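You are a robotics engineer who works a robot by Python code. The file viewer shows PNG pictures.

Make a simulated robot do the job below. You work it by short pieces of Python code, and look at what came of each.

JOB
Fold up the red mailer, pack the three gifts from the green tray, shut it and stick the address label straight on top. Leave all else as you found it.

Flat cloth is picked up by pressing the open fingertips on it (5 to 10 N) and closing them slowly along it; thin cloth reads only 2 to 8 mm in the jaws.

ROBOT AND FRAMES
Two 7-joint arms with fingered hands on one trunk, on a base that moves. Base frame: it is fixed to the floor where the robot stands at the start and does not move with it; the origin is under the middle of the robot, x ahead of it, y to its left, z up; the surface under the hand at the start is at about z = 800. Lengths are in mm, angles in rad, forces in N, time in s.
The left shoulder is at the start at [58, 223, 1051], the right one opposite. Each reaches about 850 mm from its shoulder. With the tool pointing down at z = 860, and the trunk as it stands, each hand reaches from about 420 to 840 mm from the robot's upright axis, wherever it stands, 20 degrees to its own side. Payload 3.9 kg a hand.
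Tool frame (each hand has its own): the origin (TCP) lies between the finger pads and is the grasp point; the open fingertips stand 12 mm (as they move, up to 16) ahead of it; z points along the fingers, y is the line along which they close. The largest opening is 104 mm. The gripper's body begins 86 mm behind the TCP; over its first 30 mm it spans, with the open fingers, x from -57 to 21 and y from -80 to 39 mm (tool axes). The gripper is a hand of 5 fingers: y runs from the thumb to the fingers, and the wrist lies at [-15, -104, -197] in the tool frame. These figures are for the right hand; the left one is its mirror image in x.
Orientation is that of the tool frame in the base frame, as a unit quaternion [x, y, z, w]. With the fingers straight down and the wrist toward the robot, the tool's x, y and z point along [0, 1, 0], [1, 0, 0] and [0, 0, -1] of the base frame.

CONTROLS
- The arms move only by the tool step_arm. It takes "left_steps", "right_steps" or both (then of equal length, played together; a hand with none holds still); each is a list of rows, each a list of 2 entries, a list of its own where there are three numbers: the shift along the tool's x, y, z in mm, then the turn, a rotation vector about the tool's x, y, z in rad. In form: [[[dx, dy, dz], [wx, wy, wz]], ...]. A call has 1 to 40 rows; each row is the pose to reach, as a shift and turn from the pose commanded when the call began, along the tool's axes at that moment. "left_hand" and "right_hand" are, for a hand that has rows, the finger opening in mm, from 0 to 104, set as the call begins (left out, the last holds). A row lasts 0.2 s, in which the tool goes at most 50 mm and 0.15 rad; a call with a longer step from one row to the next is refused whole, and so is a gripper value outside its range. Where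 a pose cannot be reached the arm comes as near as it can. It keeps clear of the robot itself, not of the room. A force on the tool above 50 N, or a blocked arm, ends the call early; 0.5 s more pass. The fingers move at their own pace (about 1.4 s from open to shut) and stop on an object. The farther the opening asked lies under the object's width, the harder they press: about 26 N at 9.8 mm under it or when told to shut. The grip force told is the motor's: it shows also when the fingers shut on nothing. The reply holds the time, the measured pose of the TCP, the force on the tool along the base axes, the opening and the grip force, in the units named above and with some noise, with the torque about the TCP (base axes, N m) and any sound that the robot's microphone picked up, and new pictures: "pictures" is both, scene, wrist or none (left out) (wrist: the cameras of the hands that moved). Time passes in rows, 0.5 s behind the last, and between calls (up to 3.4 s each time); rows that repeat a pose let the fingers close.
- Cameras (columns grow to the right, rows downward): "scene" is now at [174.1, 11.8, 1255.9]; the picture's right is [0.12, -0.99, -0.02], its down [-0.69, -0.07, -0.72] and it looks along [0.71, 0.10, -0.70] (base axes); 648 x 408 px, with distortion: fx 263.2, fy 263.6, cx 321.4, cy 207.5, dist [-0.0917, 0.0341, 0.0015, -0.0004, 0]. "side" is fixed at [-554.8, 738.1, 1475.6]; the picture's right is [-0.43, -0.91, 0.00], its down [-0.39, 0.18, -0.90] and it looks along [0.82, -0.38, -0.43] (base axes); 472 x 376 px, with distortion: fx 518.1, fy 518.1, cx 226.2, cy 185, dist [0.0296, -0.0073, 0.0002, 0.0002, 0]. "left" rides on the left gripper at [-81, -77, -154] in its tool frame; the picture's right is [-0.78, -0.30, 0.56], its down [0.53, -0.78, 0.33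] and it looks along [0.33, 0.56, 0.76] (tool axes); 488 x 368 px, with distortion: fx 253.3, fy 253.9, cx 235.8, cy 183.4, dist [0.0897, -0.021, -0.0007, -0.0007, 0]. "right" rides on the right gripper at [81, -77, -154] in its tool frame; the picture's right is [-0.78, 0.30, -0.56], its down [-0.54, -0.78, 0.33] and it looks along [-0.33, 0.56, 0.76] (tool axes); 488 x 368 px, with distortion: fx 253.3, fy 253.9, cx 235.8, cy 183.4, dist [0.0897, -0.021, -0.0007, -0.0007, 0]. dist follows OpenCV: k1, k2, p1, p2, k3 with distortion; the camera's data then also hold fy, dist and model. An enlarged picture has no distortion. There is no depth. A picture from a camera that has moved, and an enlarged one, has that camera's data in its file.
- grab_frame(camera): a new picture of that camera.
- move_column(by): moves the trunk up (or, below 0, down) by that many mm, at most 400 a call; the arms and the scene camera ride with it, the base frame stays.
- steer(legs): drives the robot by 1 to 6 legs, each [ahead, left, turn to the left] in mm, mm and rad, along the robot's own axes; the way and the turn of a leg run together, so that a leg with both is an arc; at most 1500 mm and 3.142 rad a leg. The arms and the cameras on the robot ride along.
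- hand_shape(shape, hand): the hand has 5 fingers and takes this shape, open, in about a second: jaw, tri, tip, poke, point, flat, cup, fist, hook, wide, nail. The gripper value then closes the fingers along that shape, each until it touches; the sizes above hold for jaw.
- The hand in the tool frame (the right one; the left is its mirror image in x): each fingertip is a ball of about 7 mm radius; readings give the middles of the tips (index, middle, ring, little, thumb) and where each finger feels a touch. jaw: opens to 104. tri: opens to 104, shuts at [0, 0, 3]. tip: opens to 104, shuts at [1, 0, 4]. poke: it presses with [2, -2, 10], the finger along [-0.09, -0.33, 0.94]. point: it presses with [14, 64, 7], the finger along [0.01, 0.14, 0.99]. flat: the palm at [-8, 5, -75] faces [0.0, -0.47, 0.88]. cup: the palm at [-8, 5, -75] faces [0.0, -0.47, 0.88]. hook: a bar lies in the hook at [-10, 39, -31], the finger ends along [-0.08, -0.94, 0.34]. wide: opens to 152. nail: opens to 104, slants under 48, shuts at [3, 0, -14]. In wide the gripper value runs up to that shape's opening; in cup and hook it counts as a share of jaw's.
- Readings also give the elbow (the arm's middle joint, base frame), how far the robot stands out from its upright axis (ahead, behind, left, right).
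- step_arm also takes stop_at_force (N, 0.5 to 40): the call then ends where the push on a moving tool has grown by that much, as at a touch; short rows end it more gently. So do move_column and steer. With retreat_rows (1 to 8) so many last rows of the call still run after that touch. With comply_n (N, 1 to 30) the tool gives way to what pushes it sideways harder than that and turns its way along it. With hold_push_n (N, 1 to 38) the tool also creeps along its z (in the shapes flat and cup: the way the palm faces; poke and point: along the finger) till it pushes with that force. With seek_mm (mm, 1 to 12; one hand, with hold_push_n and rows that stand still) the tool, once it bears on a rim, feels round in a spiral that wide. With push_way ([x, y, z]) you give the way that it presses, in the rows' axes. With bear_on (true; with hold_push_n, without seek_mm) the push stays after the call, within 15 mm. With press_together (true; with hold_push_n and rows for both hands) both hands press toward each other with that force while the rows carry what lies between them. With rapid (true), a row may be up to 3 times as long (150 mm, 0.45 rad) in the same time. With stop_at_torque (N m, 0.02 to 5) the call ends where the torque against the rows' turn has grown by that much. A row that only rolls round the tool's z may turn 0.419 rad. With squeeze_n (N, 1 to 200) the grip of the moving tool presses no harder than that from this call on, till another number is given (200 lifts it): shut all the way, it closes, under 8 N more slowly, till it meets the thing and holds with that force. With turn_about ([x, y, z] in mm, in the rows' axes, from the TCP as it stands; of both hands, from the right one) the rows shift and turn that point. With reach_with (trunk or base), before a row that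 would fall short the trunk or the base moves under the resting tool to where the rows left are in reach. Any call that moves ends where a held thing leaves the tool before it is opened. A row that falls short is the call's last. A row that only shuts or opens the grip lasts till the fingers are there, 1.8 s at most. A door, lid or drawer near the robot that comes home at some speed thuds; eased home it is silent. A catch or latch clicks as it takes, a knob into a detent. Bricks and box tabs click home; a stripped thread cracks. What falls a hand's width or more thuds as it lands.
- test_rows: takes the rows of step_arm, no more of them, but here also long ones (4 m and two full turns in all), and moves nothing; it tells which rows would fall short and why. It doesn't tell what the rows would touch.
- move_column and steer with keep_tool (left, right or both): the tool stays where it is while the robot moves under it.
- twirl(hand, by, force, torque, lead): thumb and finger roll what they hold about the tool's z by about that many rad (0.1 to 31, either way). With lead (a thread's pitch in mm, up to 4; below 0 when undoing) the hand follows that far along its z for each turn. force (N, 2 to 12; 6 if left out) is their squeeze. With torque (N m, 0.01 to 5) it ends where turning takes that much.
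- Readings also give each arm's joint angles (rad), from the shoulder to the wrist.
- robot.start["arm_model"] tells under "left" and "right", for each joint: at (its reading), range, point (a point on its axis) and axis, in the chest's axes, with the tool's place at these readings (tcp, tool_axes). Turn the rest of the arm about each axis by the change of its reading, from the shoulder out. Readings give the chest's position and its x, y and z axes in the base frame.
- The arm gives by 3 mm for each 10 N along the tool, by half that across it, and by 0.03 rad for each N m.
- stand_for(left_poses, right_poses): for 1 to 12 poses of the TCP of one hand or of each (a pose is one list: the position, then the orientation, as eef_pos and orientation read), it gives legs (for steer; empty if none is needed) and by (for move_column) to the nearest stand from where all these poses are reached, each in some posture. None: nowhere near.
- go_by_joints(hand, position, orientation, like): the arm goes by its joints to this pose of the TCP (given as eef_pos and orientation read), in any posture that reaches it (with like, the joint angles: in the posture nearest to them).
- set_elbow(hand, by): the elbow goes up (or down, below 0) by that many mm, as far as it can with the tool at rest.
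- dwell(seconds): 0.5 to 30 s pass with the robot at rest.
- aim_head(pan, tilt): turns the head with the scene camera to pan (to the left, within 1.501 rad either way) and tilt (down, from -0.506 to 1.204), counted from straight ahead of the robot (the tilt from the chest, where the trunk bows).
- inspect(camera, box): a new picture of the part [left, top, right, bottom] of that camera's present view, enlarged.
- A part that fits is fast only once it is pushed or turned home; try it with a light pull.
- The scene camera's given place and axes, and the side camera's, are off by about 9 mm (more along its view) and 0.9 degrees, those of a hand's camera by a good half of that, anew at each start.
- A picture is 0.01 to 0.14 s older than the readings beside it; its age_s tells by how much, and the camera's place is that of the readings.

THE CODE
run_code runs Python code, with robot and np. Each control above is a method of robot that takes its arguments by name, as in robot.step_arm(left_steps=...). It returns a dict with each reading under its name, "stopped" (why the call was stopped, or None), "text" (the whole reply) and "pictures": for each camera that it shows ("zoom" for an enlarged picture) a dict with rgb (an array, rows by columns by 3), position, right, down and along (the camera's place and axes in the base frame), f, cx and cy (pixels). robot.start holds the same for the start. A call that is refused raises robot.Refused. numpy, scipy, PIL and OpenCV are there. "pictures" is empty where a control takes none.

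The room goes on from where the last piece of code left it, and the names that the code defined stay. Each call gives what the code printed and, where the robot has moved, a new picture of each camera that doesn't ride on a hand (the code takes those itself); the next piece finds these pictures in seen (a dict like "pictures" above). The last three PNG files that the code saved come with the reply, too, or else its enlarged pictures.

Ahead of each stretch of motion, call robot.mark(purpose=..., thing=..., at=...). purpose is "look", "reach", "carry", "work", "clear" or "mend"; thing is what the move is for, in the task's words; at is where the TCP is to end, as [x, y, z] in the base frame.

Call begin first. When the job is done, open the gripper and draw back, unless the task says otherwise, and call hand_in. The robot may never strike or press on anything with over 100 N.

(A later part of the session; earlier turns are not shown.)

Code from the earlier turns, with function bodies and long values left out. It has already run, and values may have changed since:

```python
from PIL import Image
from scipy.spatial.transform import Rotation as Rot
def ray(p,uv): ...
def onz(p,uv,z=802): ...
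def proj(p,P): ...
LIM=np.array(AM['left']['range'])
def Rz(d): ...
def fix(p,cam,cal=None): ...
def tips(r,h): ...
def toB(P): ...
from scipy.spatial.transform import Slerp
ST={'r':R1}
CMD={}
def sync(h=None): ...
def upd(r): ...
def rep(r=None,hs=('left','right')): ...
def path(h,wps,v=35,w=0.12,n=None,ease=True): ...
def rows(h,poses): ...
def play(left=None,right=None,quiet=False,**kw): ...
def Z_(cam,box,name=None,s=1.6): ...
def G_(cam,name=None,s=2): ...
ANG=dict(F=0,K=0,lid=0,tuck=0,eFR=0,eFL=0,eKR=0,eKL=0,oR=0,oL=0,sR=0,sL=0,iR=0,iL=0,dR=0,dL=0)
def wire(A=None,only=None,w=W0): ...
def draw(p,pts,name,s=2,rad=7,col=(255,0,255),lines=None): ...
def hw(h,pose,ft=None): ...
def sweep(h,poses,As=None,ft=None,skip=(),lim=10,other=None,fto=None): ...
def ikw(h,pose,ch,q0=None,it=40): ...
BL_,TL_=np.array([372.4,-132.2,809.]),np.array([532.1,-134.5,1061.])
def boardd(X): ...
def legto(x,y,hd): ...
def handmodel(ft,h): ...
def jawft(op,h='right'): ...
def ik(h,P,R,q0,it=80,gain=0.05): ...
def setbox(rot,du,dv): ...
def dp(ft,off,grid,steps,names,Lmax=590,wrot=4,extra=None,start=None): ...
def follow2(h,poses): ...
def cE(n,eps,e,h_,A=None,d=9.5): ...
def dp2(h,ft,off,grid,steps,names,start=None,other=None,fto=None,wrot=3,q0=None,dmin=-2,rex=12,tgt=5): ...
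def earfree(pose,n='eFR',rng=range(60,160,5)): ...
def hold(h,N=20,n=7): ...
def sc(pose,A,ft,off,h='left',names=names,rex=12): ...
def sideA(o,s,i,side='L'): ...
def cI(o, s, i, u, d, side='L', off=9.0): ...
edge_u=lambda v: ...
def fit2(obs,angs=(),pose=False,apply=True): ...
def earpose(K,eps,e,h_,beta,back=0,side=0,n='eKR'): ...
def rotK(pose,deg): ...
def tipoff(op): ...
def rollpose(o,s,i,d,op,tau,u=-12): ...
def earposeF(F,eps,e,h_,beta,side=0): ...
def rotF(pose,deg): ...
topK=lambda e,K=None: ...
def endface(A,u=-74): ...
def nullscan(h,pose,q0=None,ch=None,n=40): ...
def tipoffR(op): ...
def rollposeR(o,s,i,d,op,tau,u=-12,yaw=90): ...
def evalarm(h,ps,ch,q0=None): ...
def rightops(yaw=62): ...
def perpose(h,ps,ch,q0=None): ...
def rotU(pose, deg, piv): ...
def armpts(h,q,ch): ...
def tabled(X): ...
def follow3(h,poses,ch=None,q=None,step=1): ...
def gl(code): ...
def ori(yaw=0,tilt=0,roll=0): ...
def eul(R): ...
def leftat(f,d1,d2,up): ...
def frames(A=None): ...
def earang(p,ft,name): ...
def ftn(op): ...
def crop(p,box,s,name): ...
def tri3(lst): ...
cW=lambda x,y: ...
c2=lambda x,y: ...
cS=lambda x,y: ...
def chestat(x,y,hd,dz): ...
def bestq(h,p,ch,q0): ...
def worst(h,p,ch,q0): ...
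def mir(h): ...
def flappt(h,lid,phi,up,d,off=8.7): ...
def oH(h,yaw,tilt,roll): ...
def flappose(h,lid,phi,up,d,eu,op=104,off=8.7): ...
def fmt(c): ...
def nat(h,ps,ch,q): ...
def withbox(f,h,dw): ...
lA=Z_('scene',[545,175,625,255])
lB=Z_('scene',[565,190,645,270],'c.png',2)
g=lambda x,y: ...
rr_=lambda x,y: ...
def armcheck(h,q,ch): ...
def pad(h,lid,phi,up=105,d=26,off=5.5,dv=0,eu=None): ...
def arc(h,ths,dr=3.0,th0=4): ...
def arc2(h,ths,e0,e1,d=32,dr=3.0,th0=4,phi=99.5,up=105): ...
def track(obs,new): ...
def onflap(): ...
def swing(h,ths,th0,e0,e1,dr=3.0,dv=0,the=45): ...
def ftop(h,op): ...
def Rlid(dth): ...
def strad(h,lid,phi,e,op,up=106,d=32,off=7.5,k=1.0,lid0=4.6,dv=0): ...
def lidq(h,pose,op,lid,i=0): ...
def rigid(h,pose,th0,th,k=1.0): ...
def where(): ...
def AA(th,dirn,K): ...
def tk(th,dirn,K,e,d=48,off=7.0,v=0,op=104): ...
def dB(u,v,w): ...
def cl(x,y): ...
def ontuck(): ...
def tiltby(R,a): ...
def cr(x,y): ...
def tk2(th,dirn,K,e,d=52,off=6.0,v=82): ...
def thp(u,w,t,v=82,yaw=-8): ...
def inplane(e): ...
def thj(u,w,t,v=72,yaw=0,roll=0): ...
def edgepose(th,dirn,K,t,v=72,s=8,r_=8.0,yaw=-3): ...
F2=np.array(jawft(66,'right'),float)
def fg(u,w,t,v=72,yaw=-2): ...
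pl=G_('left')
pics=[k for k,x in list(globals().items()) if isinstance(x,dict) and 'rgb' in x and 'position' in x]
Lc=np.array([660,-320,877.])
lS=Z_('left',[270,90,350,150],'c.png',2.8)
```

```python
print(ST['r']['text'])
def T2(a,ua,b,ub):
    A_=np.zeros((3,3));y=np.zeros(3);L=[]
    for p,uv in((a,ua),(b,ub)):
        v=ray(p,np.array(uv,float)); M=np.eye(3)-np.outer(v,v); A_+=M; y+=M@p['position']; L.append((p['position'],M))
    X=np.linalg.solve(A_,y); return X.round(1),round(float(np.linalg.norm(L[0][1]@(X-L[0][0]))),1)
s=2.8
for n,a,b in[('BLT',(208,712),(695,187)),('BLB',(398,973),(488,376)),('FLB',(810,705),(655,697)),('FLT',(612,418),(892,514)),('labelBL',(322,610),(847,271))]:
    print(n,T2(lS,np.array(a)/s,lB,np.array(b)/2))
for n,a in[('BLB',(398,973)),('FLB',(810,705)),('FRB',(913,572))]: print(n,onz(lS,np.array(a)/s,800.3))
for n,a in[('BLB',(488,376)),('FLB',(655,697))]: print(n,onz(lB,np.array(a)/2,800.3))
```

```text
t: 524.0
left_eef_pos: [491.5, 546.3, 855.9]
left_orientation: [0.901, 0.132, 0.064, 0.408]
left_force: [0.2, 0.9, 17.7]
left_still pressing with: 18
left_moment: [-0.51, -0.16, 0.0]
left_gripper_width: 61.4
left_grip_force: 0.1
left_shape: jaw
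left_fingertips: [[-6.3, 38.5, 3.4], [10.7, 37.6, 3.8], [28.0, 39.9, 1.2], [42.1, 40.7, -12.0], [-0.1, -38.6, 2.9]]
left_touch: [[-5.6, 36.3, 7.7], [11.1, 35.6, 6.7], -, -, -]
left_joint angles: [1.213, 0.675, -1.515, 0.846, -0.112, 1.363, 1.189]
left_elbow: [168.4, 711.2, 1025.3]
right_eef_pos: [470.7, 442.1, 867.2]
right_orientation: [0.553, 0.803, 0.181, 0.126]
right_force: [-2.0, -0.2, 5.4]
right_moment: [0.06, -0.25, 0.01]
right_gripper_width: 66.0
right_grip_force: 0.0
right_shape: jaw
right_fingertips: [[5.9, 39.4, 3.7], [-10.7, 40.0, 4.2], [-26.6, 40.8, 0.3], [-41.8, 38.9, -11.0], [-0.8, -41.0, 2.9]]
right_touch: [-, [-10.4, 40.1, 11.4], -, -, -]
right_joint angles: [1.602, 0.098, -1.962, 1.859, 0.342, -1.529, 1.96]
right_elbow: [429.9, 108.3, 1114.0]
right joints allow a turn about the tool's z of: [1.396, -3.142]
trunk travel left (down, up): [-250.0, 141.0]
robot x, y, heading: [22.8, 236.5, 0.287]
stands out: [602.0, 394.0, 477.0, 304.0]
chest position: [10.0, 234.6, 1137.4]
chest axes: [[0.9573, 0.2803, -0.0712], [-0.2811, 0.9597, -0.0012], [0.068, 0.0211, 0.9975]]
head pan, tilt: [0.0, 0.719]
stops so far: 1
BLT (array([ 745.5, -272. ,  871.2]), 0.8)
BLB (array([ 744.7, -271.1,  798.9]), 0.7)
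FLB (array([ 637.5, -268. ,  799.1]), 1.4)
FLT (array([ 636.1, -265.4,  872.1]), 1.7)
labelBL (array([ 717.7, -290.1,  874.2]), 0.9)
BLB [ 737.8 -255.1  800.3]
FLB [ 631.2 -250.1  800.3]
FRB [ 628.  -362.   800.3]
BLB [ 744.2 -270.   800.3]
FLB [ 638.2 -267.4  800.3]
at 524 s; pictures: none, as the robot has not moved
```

```python
def ony(p,uv,y):
    v=ray(p,np.array(uv,float)); o=p['position']; return o+v*(y-o[1])/v[1]
for y in(-350,-357,-364): print('label FR',ony(lS,(836/s,232/s),y),'block FRT',ony(lS,(740/s,318/s),y-22))
print('fin foot etc', [onz(pl,np.array(u)/3,803) for u in[(988,384),(1195,248)]])
def Rxyz(y,z): y=np.array(y,float); z=np.array(z,float); z/=np.linalg.norm(z); y-=z*(y@z); y/=np.linalg.norm(y); return np.c_[np.cross(y,z),y,z]
RU=Rxyz([0,0,-1],[0,-1,0]); PK=np.array([613,-302,875.])
RP=ori(-90,60,0)
q0=np.array(ST['r']['left_joint angles']); print(LIM if not isinstance(LIM,dict) else LIM.get('left'))
for x,y,hd in[(25,100,-30),(25,50,-25),(25,0,-15),(25,-50,-10),(25,-50,-25),(25,-120,0),(25,-200,0)]:
  for dz in(75,0):
    ch=chestat(x,y,np.radians(hd),dz); out=[]
    for R_ in(RU,RP):
        best=(-1,)
        for q7 in(-1.8,0,1.2):
            qq=q0.copy(); qq[6]=q7
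            q,m=ikw('left',(PK,R_),ch,qq,150)
            if m>best[0]:
                X,rr=armpts('left',q,ch); best=(round(m,2),round(float((boardd(X)-rr).min())),round(float((tabled(X)-rr).min())),q.round(1).tolist())
        out.append(best)
    print((x,y,hd,dz),out)
```

```text
label FR [ 597.6 -350.   872.4] block FRT [ 629.6 -372.   868.9]
label FR [ 599.2 -357.   872.2] block FRT [ 631.4 -379.   868.7]
label FR [ 600.8 -364.   872. ] block FRT [ 633.1 -386.   868.4]
fin foot etc [array([ 557.5, -107.1,  803. ]), array([ 374.8, -118.7,  803. ])]
[[-1.2  3. ]
 [-0.4  2.6]
 [-2.6  2.6]
 [ 0.   2.5]
 [-2.9  2.9]
 [-2.   2. ]
 [-3.   3. ]]
(25, 100, -30, 75) [(np.float64(0.55), 48, 127, [1.4, 0.2, -1.5, 0.7, -1.1, 0.6, -0.9]), (-1,)]
(25, 100, -30, 0) [(np.float64(0.73), 48, 127, [1.6, 0.3, -1.6, 1.1, -1.3, 0.6, -0.4]), (np.float64(0.71), 128, 31, [1.4, 0.3, -1.5, 0.9, 0.4, 0.5, 0.9])]
(25, 50, -25, 75) [(np.float64(0.59), 48, 127, [1.3, 0.2, -1.5, 0.8, -1.1, 0.6, -0.9]), (np.float64(0.09), 87, 32, [1.2, -0.1, -1.3, 0.1, 0.1, 1.0, 1.0])]
(25, 50, -25, 0) [(np.float64(0.75), 48, 127, [1.6, 0.4, -1.5, 1.2, -1.3, 0.6, -0.5]), (np.float64(0.73), 128, 31, [1.4, 0.3, -1.5, 1.0, 0.3, 0.5, 1.0])]
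(25, 0, -15, 75) [(np.float64(0.46), 45, 127, [1.4, 0.1, -1.6, 0.7, -0.9, 0.7, -1.1]), (-1,)]
(25, 0, -15, 0) [(np.float64(0.62), 48, 127, [1.7, 0.2, -1.7, 1.1, -1.0, 0.6, -0.7]), (np.float64(0.58), 122, 31, [1.4, 0.2, -1.5, 0.9, 0.3, 0.7, 1.0])]
(25, -50, -10, 75) [(np.float64(0.48), 44, 127, [1.4, 0.1, -1.6, 0.8, -0.9, 0.7, -1.1]), (-1,)]
(25, -50, -10, 0) [(np.float64(0.63), 48, 127, [1.7, 0.2, -1.7, 1.2, -1.0, 0.7, -0.8]), (np.float64(0.59), 118, 31, [1.4, 0.2, -1.6, 0.9, 0.3, 0.7, 1.1])]
(25, -50, -25, 75) [(np.float64(0.92), 48, 127, [1.3, 0.5, -1.5, 1.2, -1.2, 0.6, -0.8]), (np.float64(0.82), 111, 31, [1.2, 0.4, -1.5, 0.9, 0.3, 0.8, 0.9])]
(25, -50, -25, 0) [(np.float64(1.01), 48, 125, [1.5, 0.7, -1.5, 1.5, -1.3, 0.7, -0.5]), (np.float64(1.03), 128, 31, [1.4, 0.6, -1.5, 1.3, 0.4, 0.6, 0.9])]
(25, -120, 0, 75) [(np.float64(0.39), 35, 127, [1.4, -0.0, -1.6, 0.7, -0.8, 0.9, -1.3]), (-1,)]
(25, -120, 0, 0) [(np.float64(0.55), 47, 127, [1.6, 0.1, -1.6, 1.1, -1.0, 0.8, -0.9]), (np.float64(0.48), 103, 31, [1.5, 0.1, -1.6, 0.8, 0.2, 0.9, 1.1])]
(25, -200, 0, 75) [(np.float64(0.62), 34, 127, [1.4, 0.2, -1.6, 0.9, -0.9, 0.9, -1.3]), (-1,)]
(25, -200, 0, 0) [(np.float64(0.76), 46, 127, [1.6, 0.4, -1.6, 1.3, -1.0, 0.8, -1.0]), (np.float64(0.69), 98, 31, [1.5, 0.3, -1.6, 1.0, 0.2, 0.9, 1.2])]
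at 524 s; pictures: none, as the robot has not moved
```

```python
S0=(22.8,236.5,np.degrees(0.287)); S1=(23,-80,-17)
def carry(pose,a,b):
    Q=Rz(b[2]-a[2]); return (np.array([b[0],b[1],0])+Q@(pose[0]-np.array([a[0],a[1],0])),Q@pose[1])
def rollax(R,a,ax=(0,0,1)): ax=np.array(ax,float); return R@Rot.from_rotvec(ax/np.linalg.norm(ax)*np.radians(a)).as_matrix()
RU10=Rxyz([-np.sin(0.15),0,-np.cos(0.15)],[0,-1,0])
LT=carry((np.array([632,-115,968.]),RU10),S1,S0); print(LT[0])
Pl,Rl=CMD['left']; Pr,Rr=CMD['right']
ax=np.array([-15,104,197.])
for a in(-90,90): print(a,rollax(Rl,a,ax)[:,1].round(2))
sg=1 if rollax(Rl,90,ax)[0,1]>0 else -1
full=rollax(Rl,sg*180,ax); corr=Rot.from_matrix(LT[1]@full.T).as_rotvec(); print('corr',np.degrees(np.linalg.norm(corr)))
def Rmid(s): return Rot.from_rotvec(corr*s).as_matrix()@rollax(Rl,sg*180*s,ax)
WL=[(Pl+dB(0,8,45),Rl),(Pl+dB(8,12,95),Rmid(0.2)),(np.array([520,555,972.]),Rmid(0.5)),(np.array([545,545,972.]),Rmid(0.78)),LT]
RTr=(np.array([S0[0],S0[1],0])+Rz(S0[2])@np.array([385,-90,985.]),Rz(S0[2])@ori(45,40,0))
WR=[(Pr+dB(0,-3,40),Rr),(Pr+dB(-15,-90,95),Slerp([0,1],Rot.from_matrix([Rr,RTr[1]]))(0.35).as_matrix()),RTr]
pL=path('left',WL,v=35,w=0.145); pR=path('right',WR,v=30,w=0.12); print(len(pL),len(pR)); pR=pR+[pR[-1]]*(len(pL)-len(pR))
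ANG.update(AA(91,180,90.5))
sweep('left',pL,None,np.array(ST['r']['left_fingertips']),lim=15,other=pR,fto=F2); sweep('right',pR,None,F2,lim=10)
qL=follow3('left',pL,step=2); qR=follow3('right',pR,step=3); print(qL.round(2),qR.round(2))
for s in np.linspace(0,1,6):
    Sx=tuple(np.array(S0)*(1-s)+np.array(S1)*s); ch=chestat(Sx[0],Sx[1],np.radians(Sx[2]),75); o=[]
    for h,q,ps_ in(('left',qL,LT),('right',qR,RTr)):
        X,rr=armpts(h,q,ch); H,hr,_=hw(h,carry(ps_,S0,Sx),F2 if h=='right' else None); o+=[round(float((boardd(X)-rr).min())),round(float((boardd(H)-hr).min()))]
    print(np.round(Sx),o,carry(LT,S0,Sx)[0].round())
print(robot.test_rows(left_steps=rows('left',pL),right_steps=rows('right',pR))['text'][:200])
```

```text
[550.3 542.9 968. ]
-90 [ 1.  -0.2 -0.1]
90 [-0.8 -0.7 -0.1]
corr 27.84360937314502
30 11
left {} hands (44, 'idx', 'idx', 0)
right {} hands 
left 0.67/48/81 0.72/45/112 0.81/44/133 0.88/44/151 0.86/47/164 0.64/50/174 0.42/55/185 0.22/60/195 0.00/66/199 -1.00/93/225 -1.00/125/253 -1.00/134/279 -1.00/138/295 -1.00/141/306 -1.00/143/312 elbow [ 157.1  671.1 1315.8]
right 0.48/194/169 0.45/149/212 0.21/97/226 0.04/132/221 0.01/148/217 0.01/148/217 0.01/148/217 0.01/148/217 0.01/148/217 0.01/148/217 elbow [ 318.2 -221.6 1149.2]
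[ 2.4  0.5 -2.6  1.7  1.   0.7  3. ] [ 1.8  1.2 -2.1  2.5 -0.2 -0.5  1.7]
[ 23. 236.  16.] [677, 649, 145, 204] [550. 543. 968.]
[ 23. 173.  10.] [563, 530, 160, 155] [582. 416. 968.]
[ 23. 110.   3.] [448, 410, 155, 128] [607. 286. 968.]
[23. 47. -4.] [331, 292, 175, 60] [623. 153. 968.]
[ 23. -17. -10.] [217, 182, 199, 47] [632.  19. 968.]
[ 23. -80. -17.] [110, 105, 225, 60] [ 632. -115.  968.]
left hand would fall short: row 18, 19, 20, 21, 22, 23, 24, 25, 26, 27, 28 (row 18: joint 3, 7 at its end (1 is at the shoulder); short by 4.0 mm and 0.087 rad; another posture of the arm reaches the
at 524 s; pictures: scene, side
```

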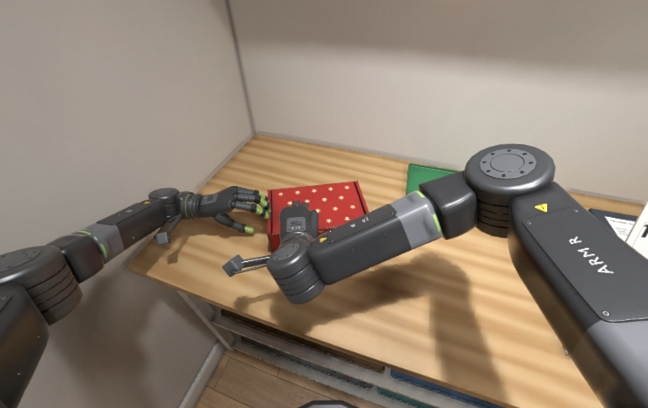

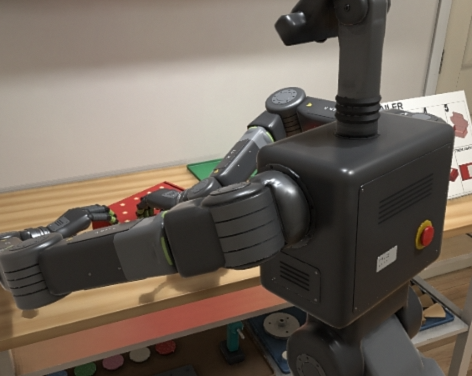

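```python
sg=-sg
full=rollax(Rl,sg*180,ax); corr=Rot.from_matrix(LT[1]@full.T).as_rotvec()
WL=[(Pl+dB(0,8,45),Rl),(Pl+dB(8,12,100),Rmid(0.2)),(np.array([520,555,985.]),Rmid(0.5)),(np.array([545,545,980.]),Rmid(0.78)),LT]
RTr=(np.array([S0[0],S0[1],0])+Rz(S0[2])@np.array([355,-285,1010.]),Rz(S0[2])@ori(35,42,0))
WR=[(Pr+dB(0,-3,40),Rr),(Pr+dB(-5,-110,100),Slerp([0,1],Rot.from_matrix([Rr,RTr[1]]))(0.3).as_matrix()),(np.array([480,170,1000.]),Slerp([0,1],Rot.from_matrix([Rr,RTr[1]]))(0.8).as_matrix()),RTr]
pL=path('left',WL,v=35,w=0.145); pR=path('right',WR,v=26,w=0.12); print(len(pL),len(pR)); pR=pR+[pR[-1]]*(len(pL)-len(pR))
sweep('left',pL,None,np.array(ST['r']['left_fingertips']),lim=25,other=pR,fto=F2); sweep('right',pR,None,F2,lim=10)
qL=follow3('left',pL,step=2); qR=follow3('right',pR,step=3); print(qL.round(2),qR.round(2))
for s in np.linspace(0,1,6):
    Sx=tuple(np.array(S0)*(1-s)+np.array(S1)*s); ch=chestat(Sx[0],Sx[1],np.radians(Sx[2]),75); o=[]
    for h,q,ps_ in(('left',qL,LT),('right',qR,RTr)):
        X,rr=armpts(h,q,ch); H,hr,_=hw(h,carry(ps_,S0,Sx),F2 if h=='right' else None); o+=[round(float((boardd(X)-rr).min())),round(float((boardd(H)-hr).min()))]
    print(np.round(Sx),o,carry(RTr,S0,Sx)[0].round())
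print(robot.test_rows(left_steps=rows('left',pL),right_steps=rows('right',pR))['text'][:200])
print(max(Rot.from_matrix(a[1].T@b[1]).magnitude() for a,b in zip(pL,pL[1:])))
```

```text
26 21
left {'midT/sL': (22.3, 0), 'midT/oL': (23.4, 0), 'idxT/sL': (23.5, 0), 'idxT/oL': (24.5, 0)} hands (44, 'idxT', 'idx', 0)
right {} hands 
left 0.67/48/80 0.69/45/116 0.70/44/143 0.71/45/163 0.71/49/182 0.71/54/199 0.72/60/209 0.73/67/215 0.75/75/219 0.79/77/221 0.82/77/222 0.85/77/223 0.89/76/222 elbow [ 140.6  739.2 1066.6]
right 0.48/194/167 0.52/174/204 0.37/118/226 0.18/103/236 0.05/154/238 0.03/144/237 0.06/122/236 0.10/120/234 0.10/120/234 elbow [ 109.1 -291.4 1197.1]
[ 1.3  0.8 -1.2  1.3 -1.   1.1 -0.9] [ 1.1  2.  -1.4  2.4  0.8  0.2  0.6]
[ 23. 236.  16.] [739, 649, 131, 125] [ 444.   64. 1010.]
[ 23. 173.  10.] [671, 530, 162, 75] [ 421.  -48. 1010.]
[ 23. 110.   3.] [549, 410, 197, 56] [ 393. -156. 1010.]
[23. 47. -4.] [426, 292, 235, 80] [ 359. -260. 1010.]
[ 23. -17. -10.] [302, 182, 275, 109] [ 321. -361. 1010.]
[ 23. -80. -17.] [182, 105, 316, 141] [ 279. -456. 1010.]
every row is in reach
left fingertips at the last pose, as now bent (base frame): [[554.0, 538.0, 917.0], [540.0, 529.0, 919.0], [523.0, 523.0, 921.0], [505.0, 525.0, 922.0], [559.0, 540.0, 994.0]]
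ri
0.14332131976535603
at 524 s; pictures: scene, side
```

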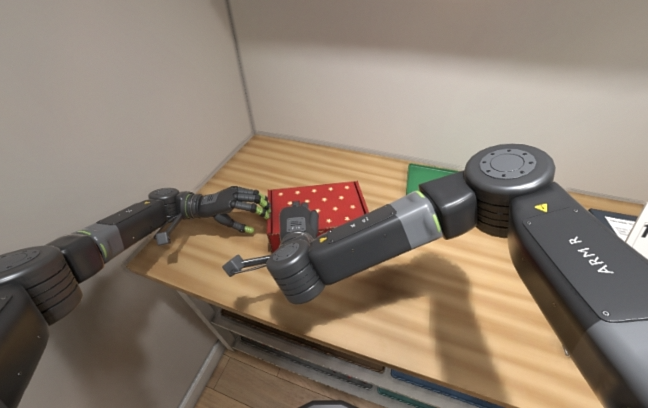

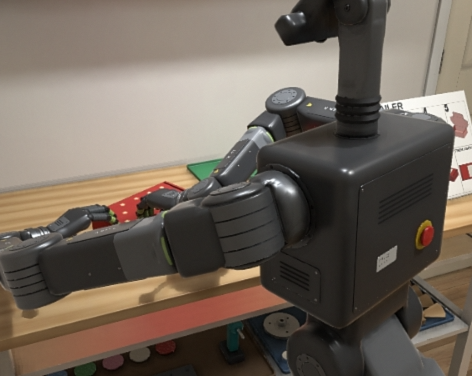

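```python
robot.mark(purpose='clear',thing='shut mailer',at=pR[3][0].tolist())
r=play(left=pL[:4],right=pR[:4],pictures='wrist'); sync()
pl=fix(r['pictures']['left'],'left'); pr=fix(r['pictures']['right'],'right')
a=draw(pl,[],'a.png',s=3,lines=wire(None,['lid','F'])); b=draw(pr,[],'b.png',s=3,lines=wire(None,['lid','F']))
print(toB(tips(r,'left')),toB(tips(r,'right')))
```

```text
left tcpB [-15.  161.1 115.1] F [ 0.3 -0.3  0.1] w 60.4 g 0.2 elbB [-260.2  465.2  251.4] marg 0.72
right tcpB [-75.3  46.4 126.6] F [0.6 0.9 0.2] w 66.0 g 0.1 elbB [-250.2 -263.   352.3] marg 0.51
  > left joints allow a turn about the tool's z of: [6.283, -4.712]
  > right joints allow a turn about the tool's z of: [1.396, -3.142]
[[-30.4 133.8 138.7]
 [-13.6 131.8 141.2]
 [  2.5 129.7 148.1]
 [ 15.5 136.9 160.5]
 [ -5.6 184.7  85.9]] [[ -38.4   52.5  140.7]
 [ -37.5   35.9  140.4]
 [ -38.4   20.   144.1]
 [ -45.     4.6  153.3]
 [-110.8   45.5  105.9]]
at 526 s; pictures: scene, side, a.png, b.png
```

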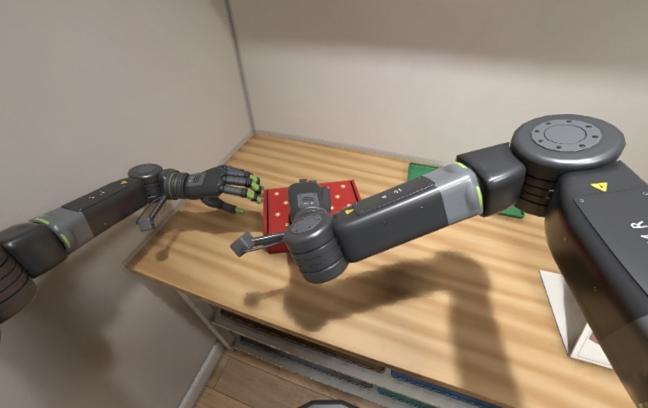

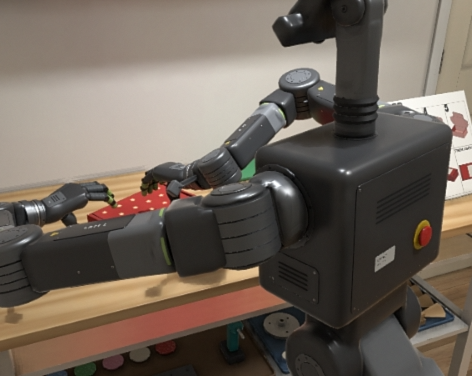

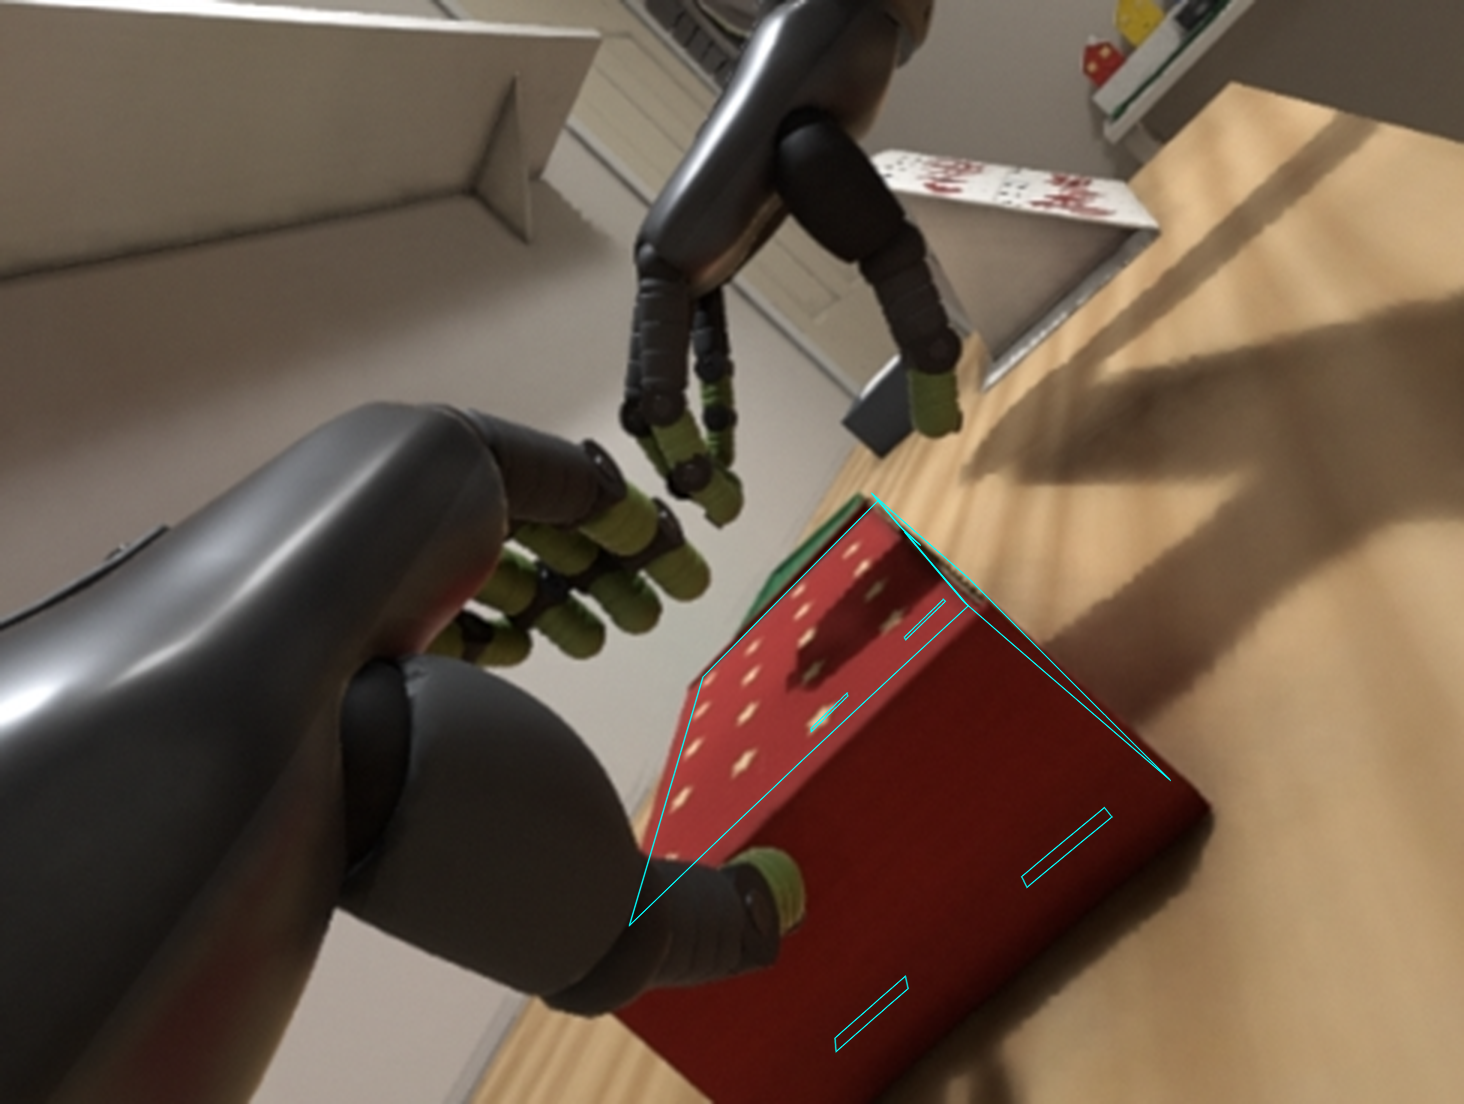

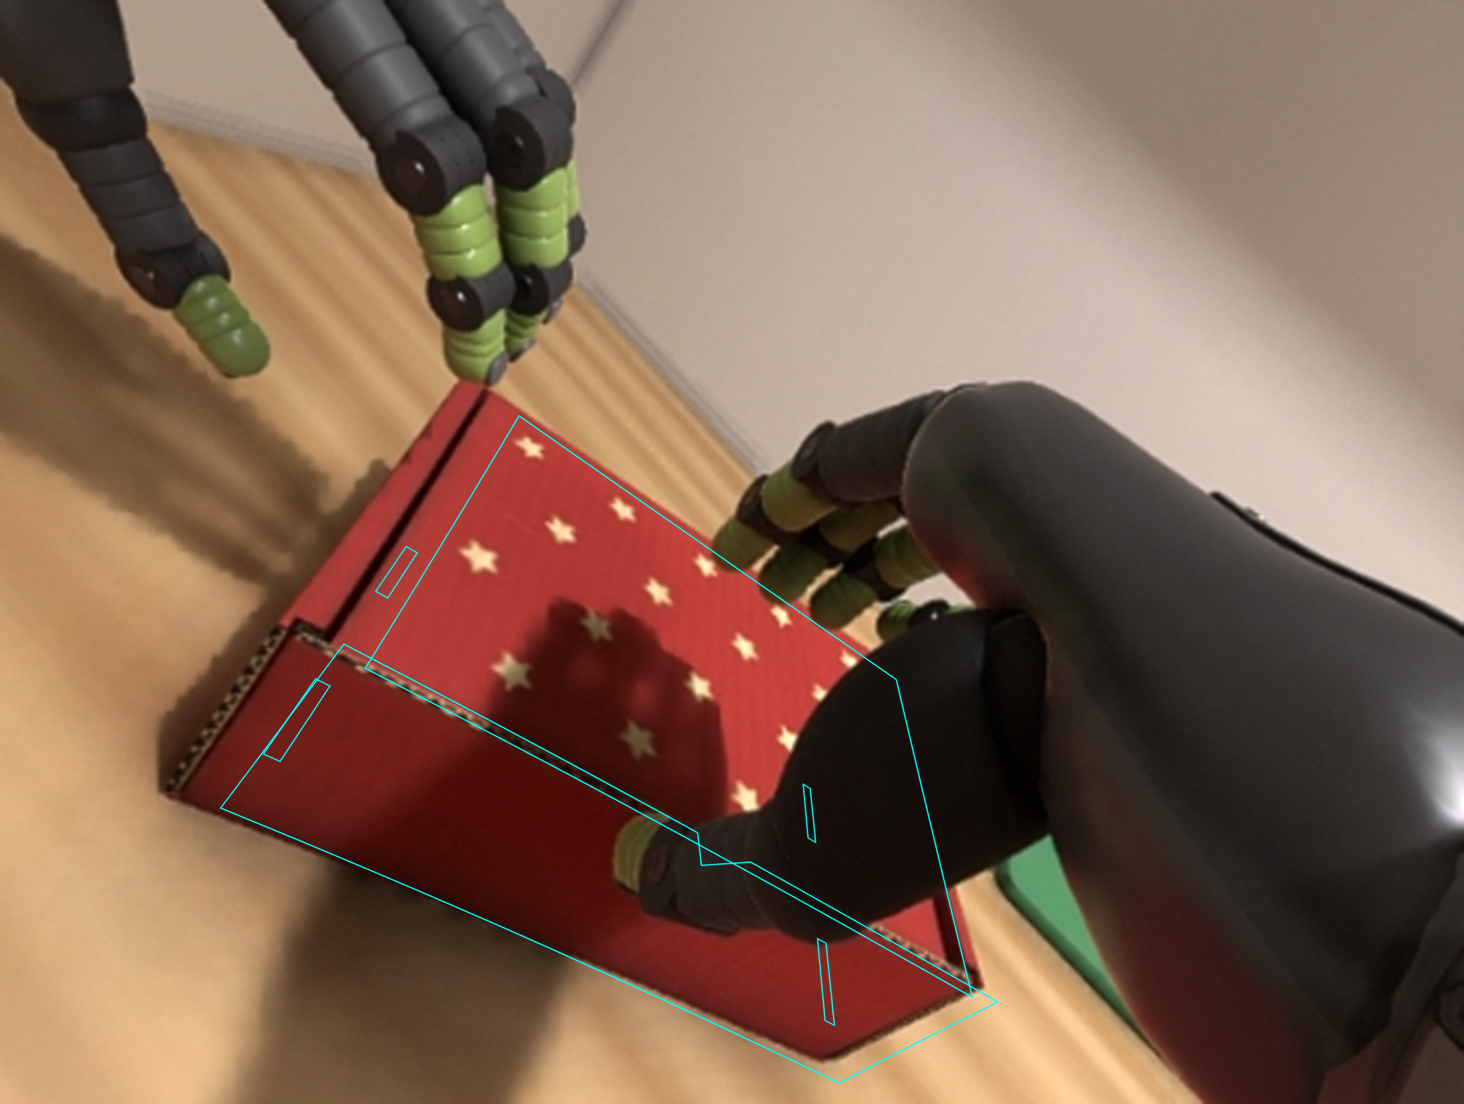

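```python
pL2=path('left',WL[1:],v=35,w=0.135); pR2=path('right',WR[1:],v=26,w=0.12); n=max(len(pL2),len(pR2)); pR2=pR2+[pR2[-1]]*(n-len(pR2)); pL2=pL2+[pL2[-1]]*(n-len(pL2))
robot.mark(purpose='reach',thing='address label',at=LT[0].tolist())
r=play(left=pL2,right=pR2,left_hand=104)
r=upd(robot.hand_shape(shape='tip',hand='left')); print(r['left_fingertips'],r['left_joint angles'],r['stands out'])
pz=Z_('scene',[230,140,410,300],'c.png',2.2); pl=G_('left','a.png',3)
```

```text
left tcpB [ 36.8 127.7 168.1] F [ 0.8 -0.8  0.7] w 96.5 g 0.0 elbB [-265.5  467.7  262.6] marg 0.90
right tcpB [-248.6 -271.8  210. ] F [ 0.4 -0.6 -1.5] w 66.0 g 0.2 elbB [-699.2 -469.2  387.3] marg 0.08
  > left joints allow a turn about the tool's z of: [3.665, -1.222]
  > right joints allow a turn about the tool's z of: [0.0, -3.665]
[[0.4, 58.3, 2.2], [8.7, -3.1, -45.1], [24.7, -6.7, -53.4], [35.1, -10.0, -55.7], [0.3, -60.4, 1.6]] [1.312, 0.815, -1.211, 1.312, -1.009, 1.108, -0.927] [615.0, 393.0, 521.0, 599.0]
at 534 s; pictures: scene, side, c.png, a.png
```

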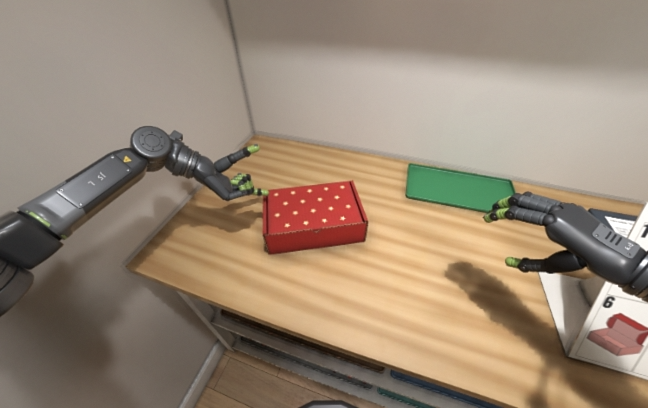

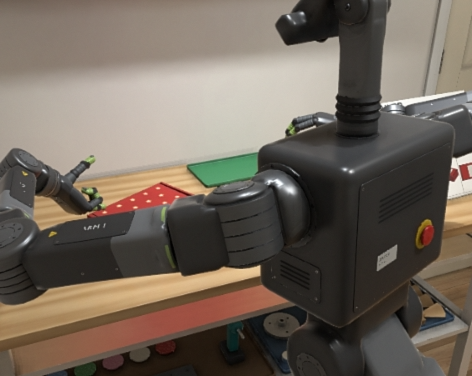

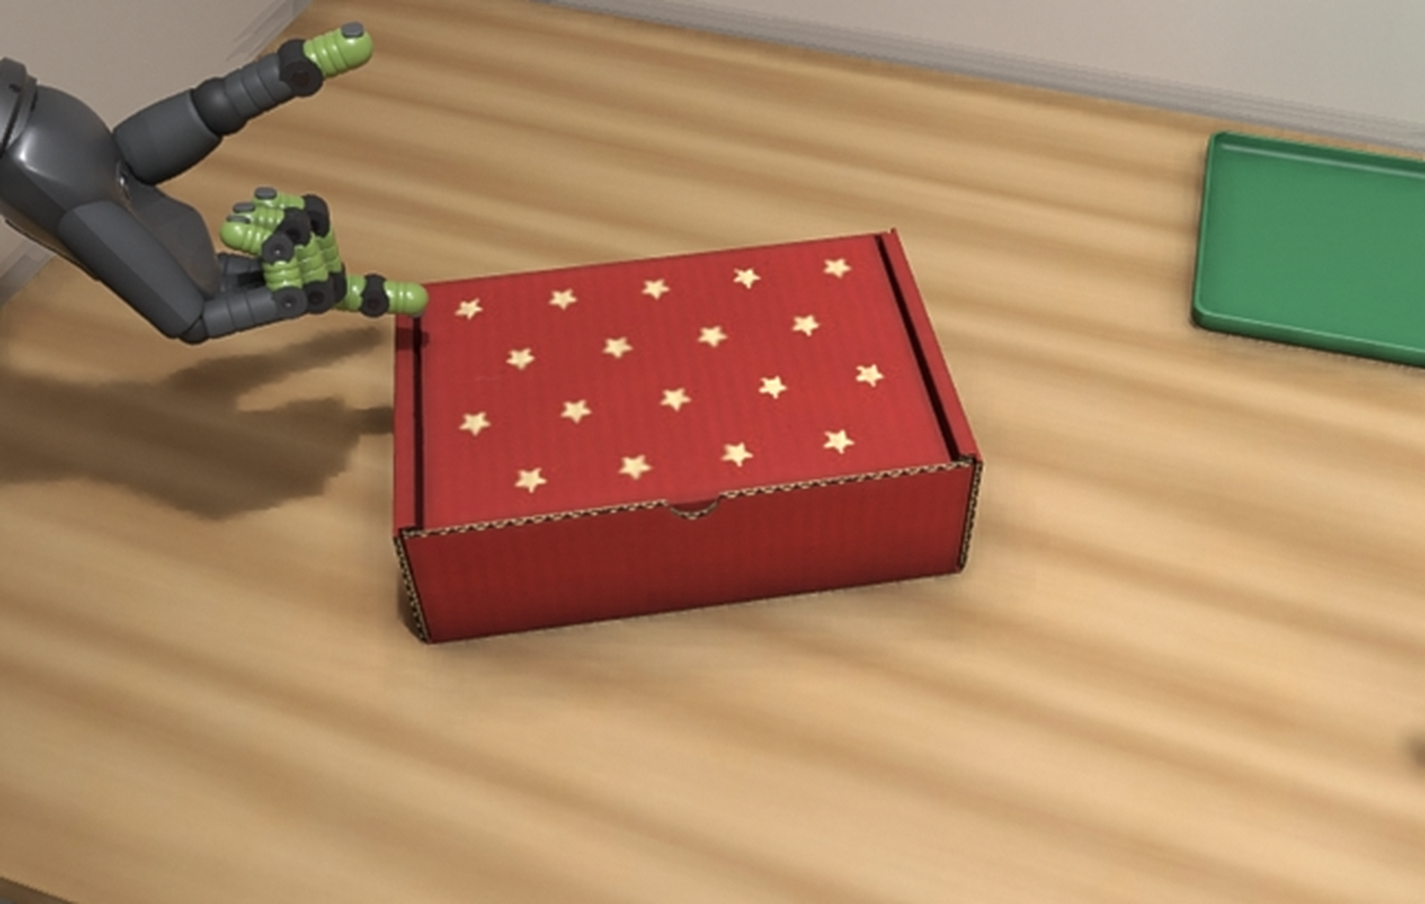

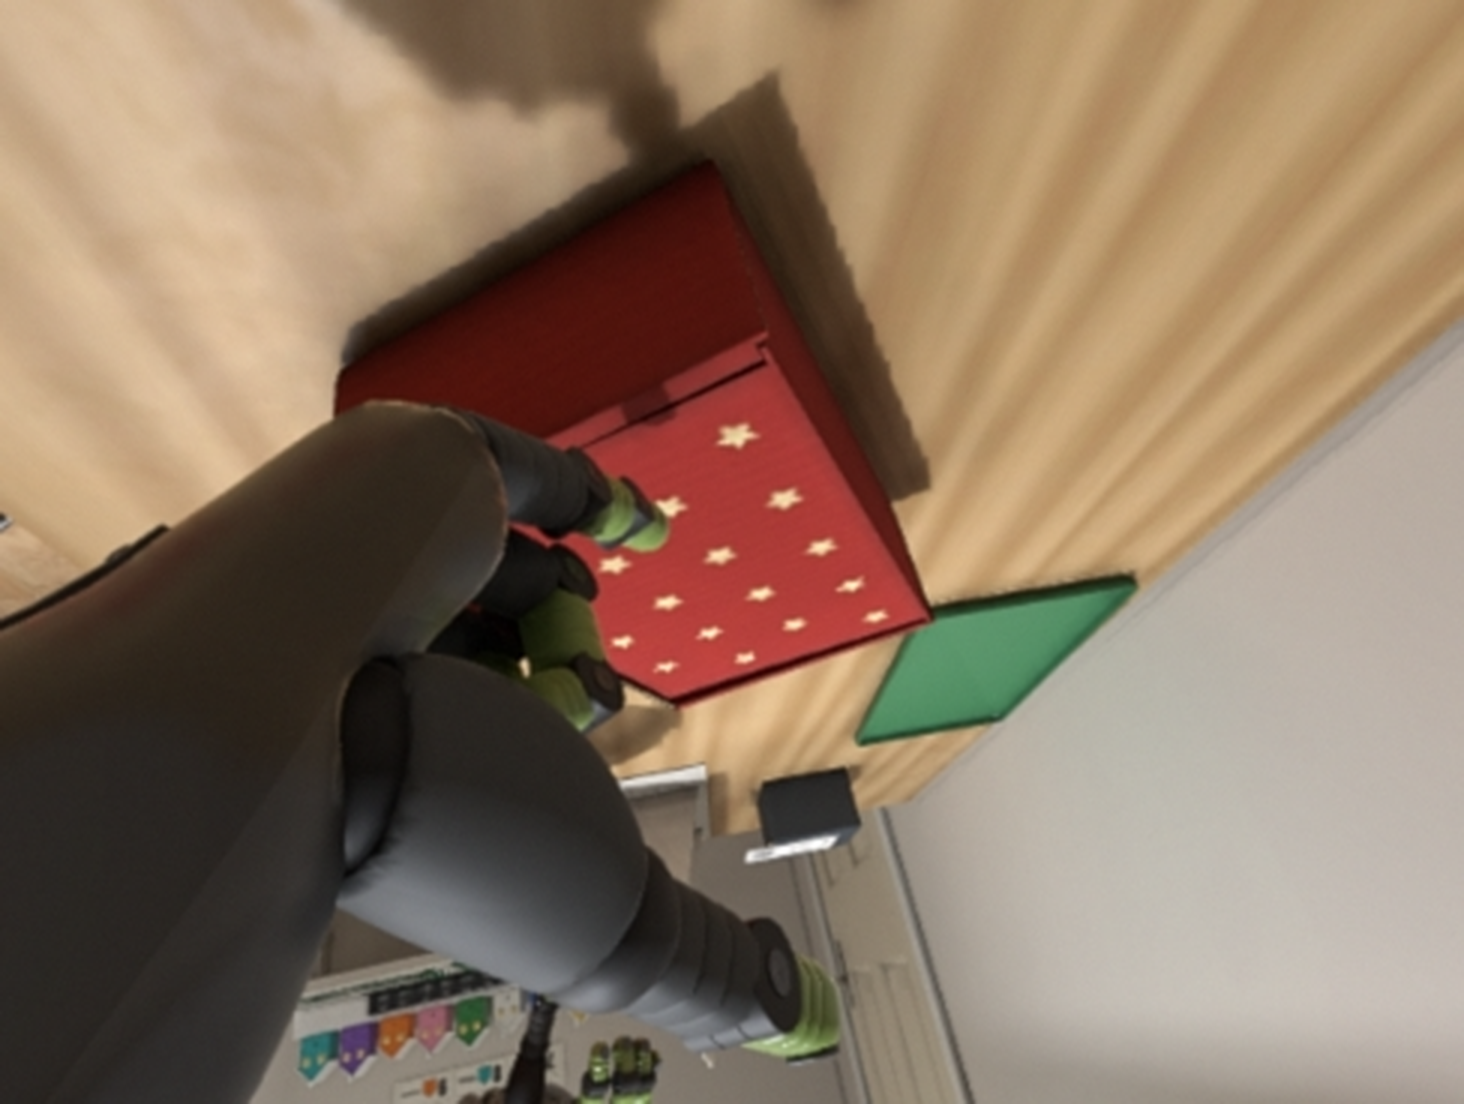

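```python
obs=[(pz,(397,533),2.2,'oL',(-78,198,0.3)),(pz,(895,229),2.2,'oR',(78,-198,0.3)),(pz,(981,459),2.2,'oR',(-78,-198,0.3)),(pz,(428,644),2.2,'base',(-79,122.5,0)),(pz,(963,571),2.2,'base',(-79,-122.5,0)),
(pl,(770,337),3,'oL',(78,198,0.3)),(pl,(931,620),3,'oR',(78,-198,0.3)),(pl,(676,709),3,'oR',(-78,-198,0.3)),(pl,(711,160),3,'base',(79,122.5,0))]
fit2(obs,(),True); pbox=(pz,pl)
leg=legto(23,-80,np.radians(-17)); print(leg)
robot.mark(purpose='reach',thing='address label',at=[632,-115,968])
r=upd(robot.steer(legs=[leg])); sync(); rep(r); print(r['robot x, y, heading'],r['left_eef_pos'],r['right_eef_pos'])
l1=G_('left','a.png',3); s1=G_('scene','b.png',2.2)
```

```text
box [566.4 425.7 800. ] 24.56 {} res [2.4 2.5 1.  2.7 1.3 2.6 3.6 2.9 1.2]
[1.7608532790121787, -321.0334382738519, -0.583705972839036]
left tcpB [-172.7 -528.4  169. ] F [ 0.3 -0.3  0.1] w 92.1 g 0.1 elbB [-215.4  -76.7  260. ] marg 0.90
right tcpB [-636.3 -685.3  209.9] F [-0.1  0.4 -0.3] w 66.0 g 0.0 elbB [-1114.3  -582.9   392.4] marg 0.08
[19.1, -83.7, -0.307] [629.0, -126.7, 969.0] [272.6, -462.1, 1009.9]
at 538 s; pictures: scene, side, a.png, b.png
```

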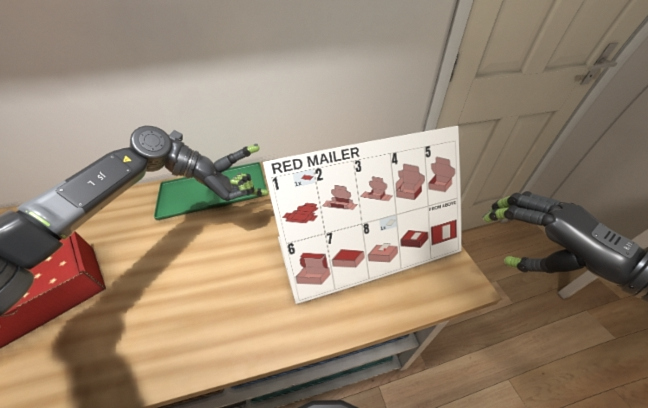

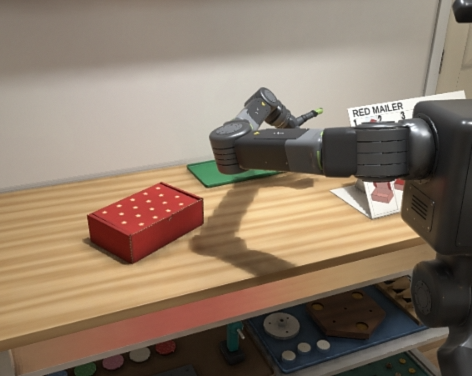

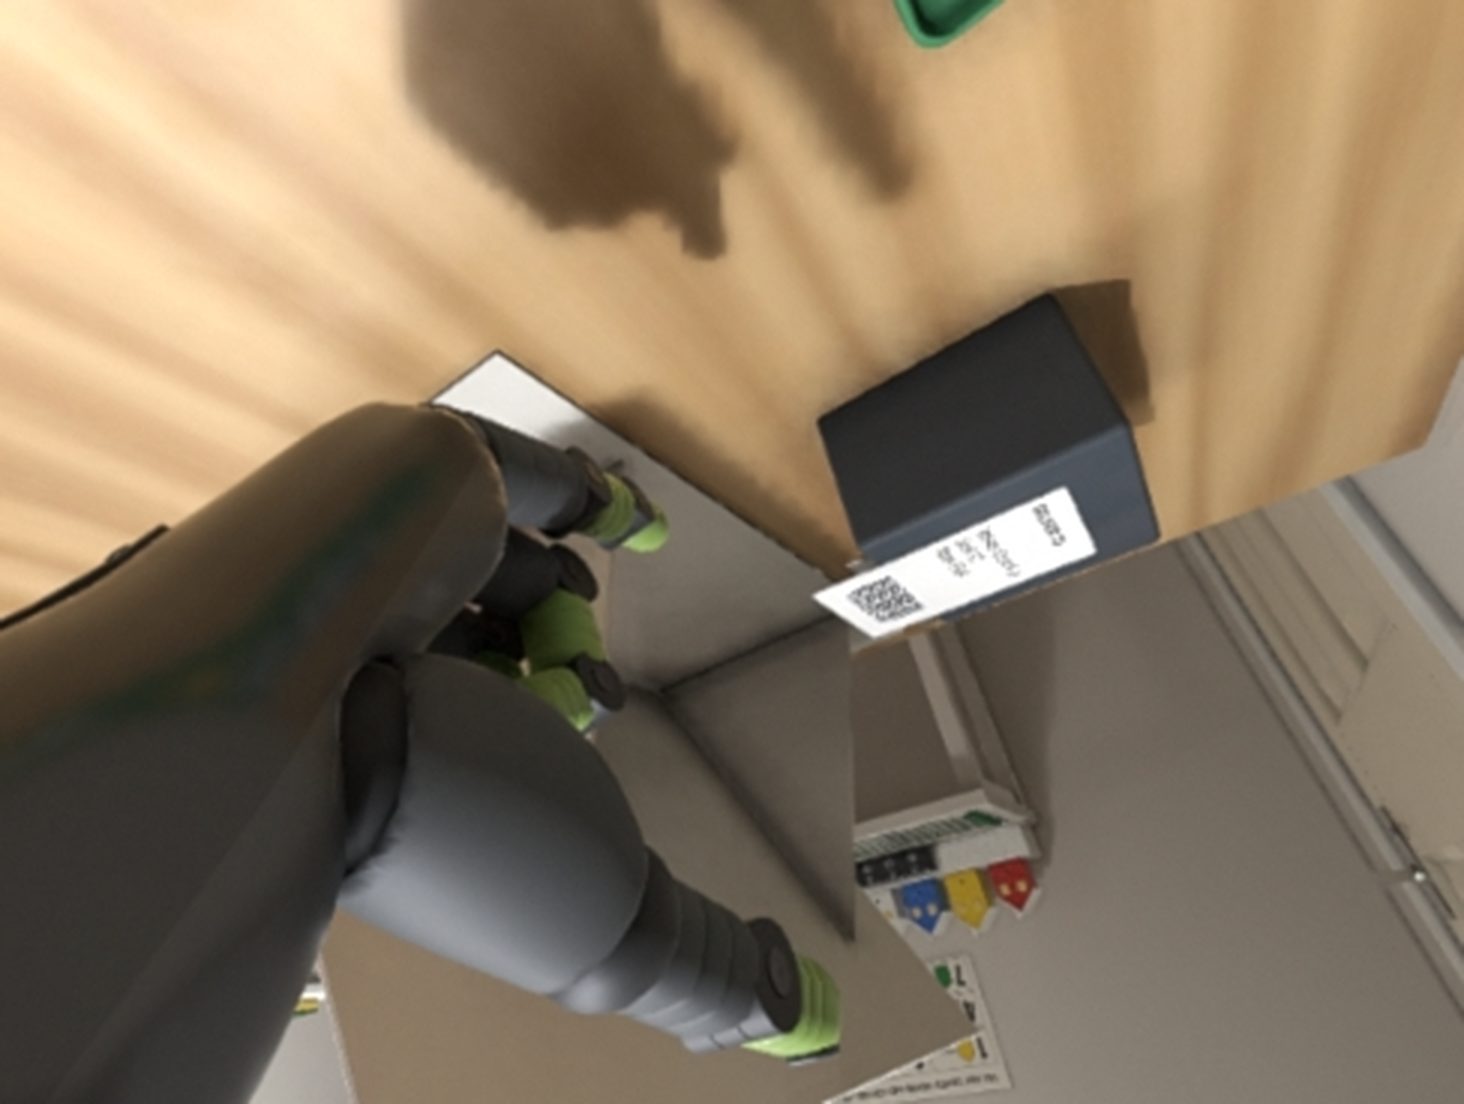

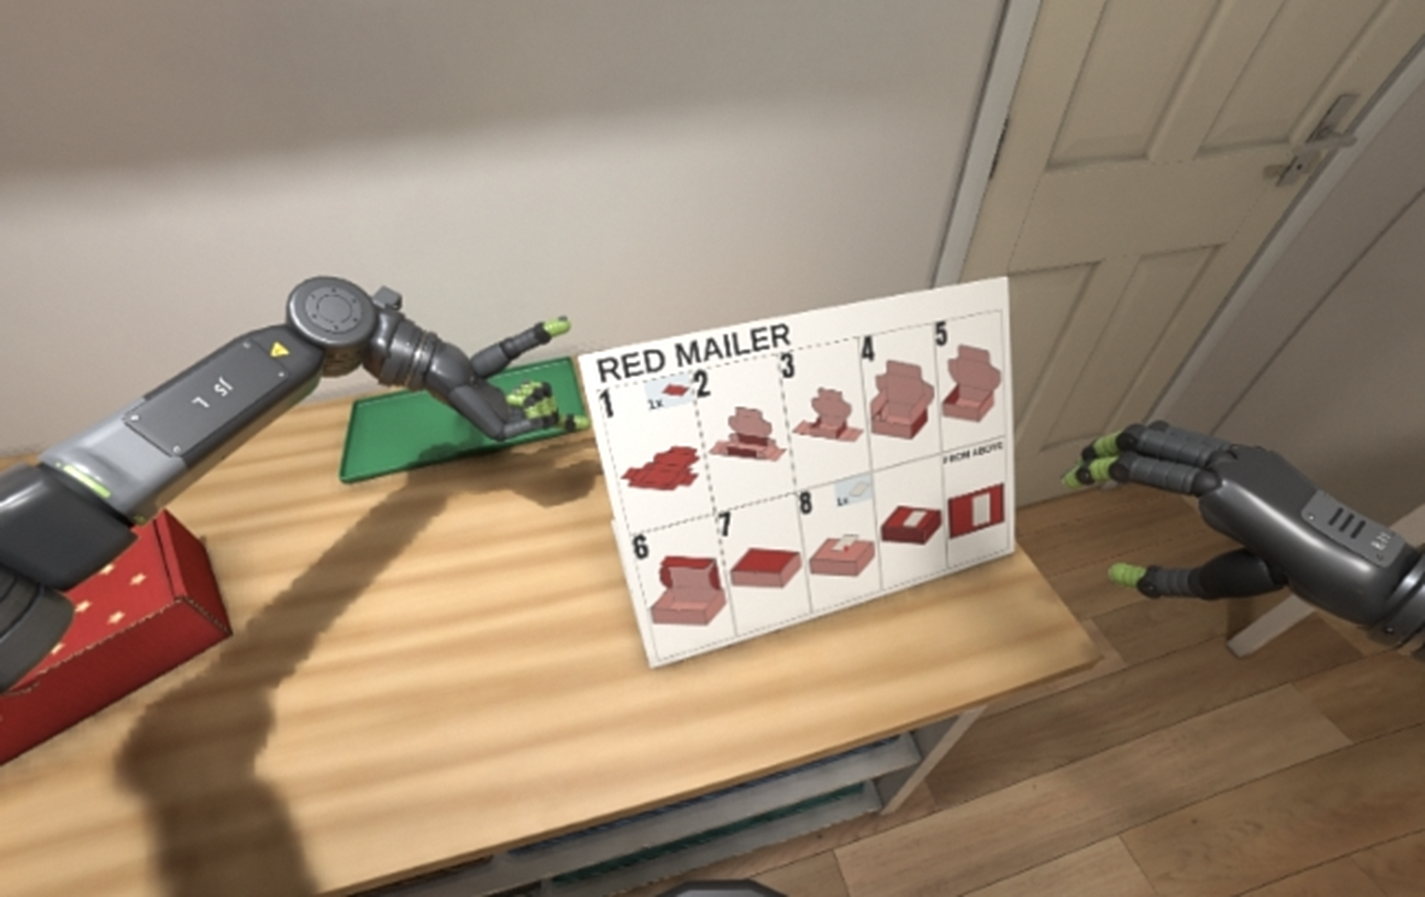

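```python
s1=G_('scene','s1.png',2)
za=Z_('scene',[370,170,500,270],'za.png',1.6)
```

```text
at 541 s; pictures: s1.png, za.png
```

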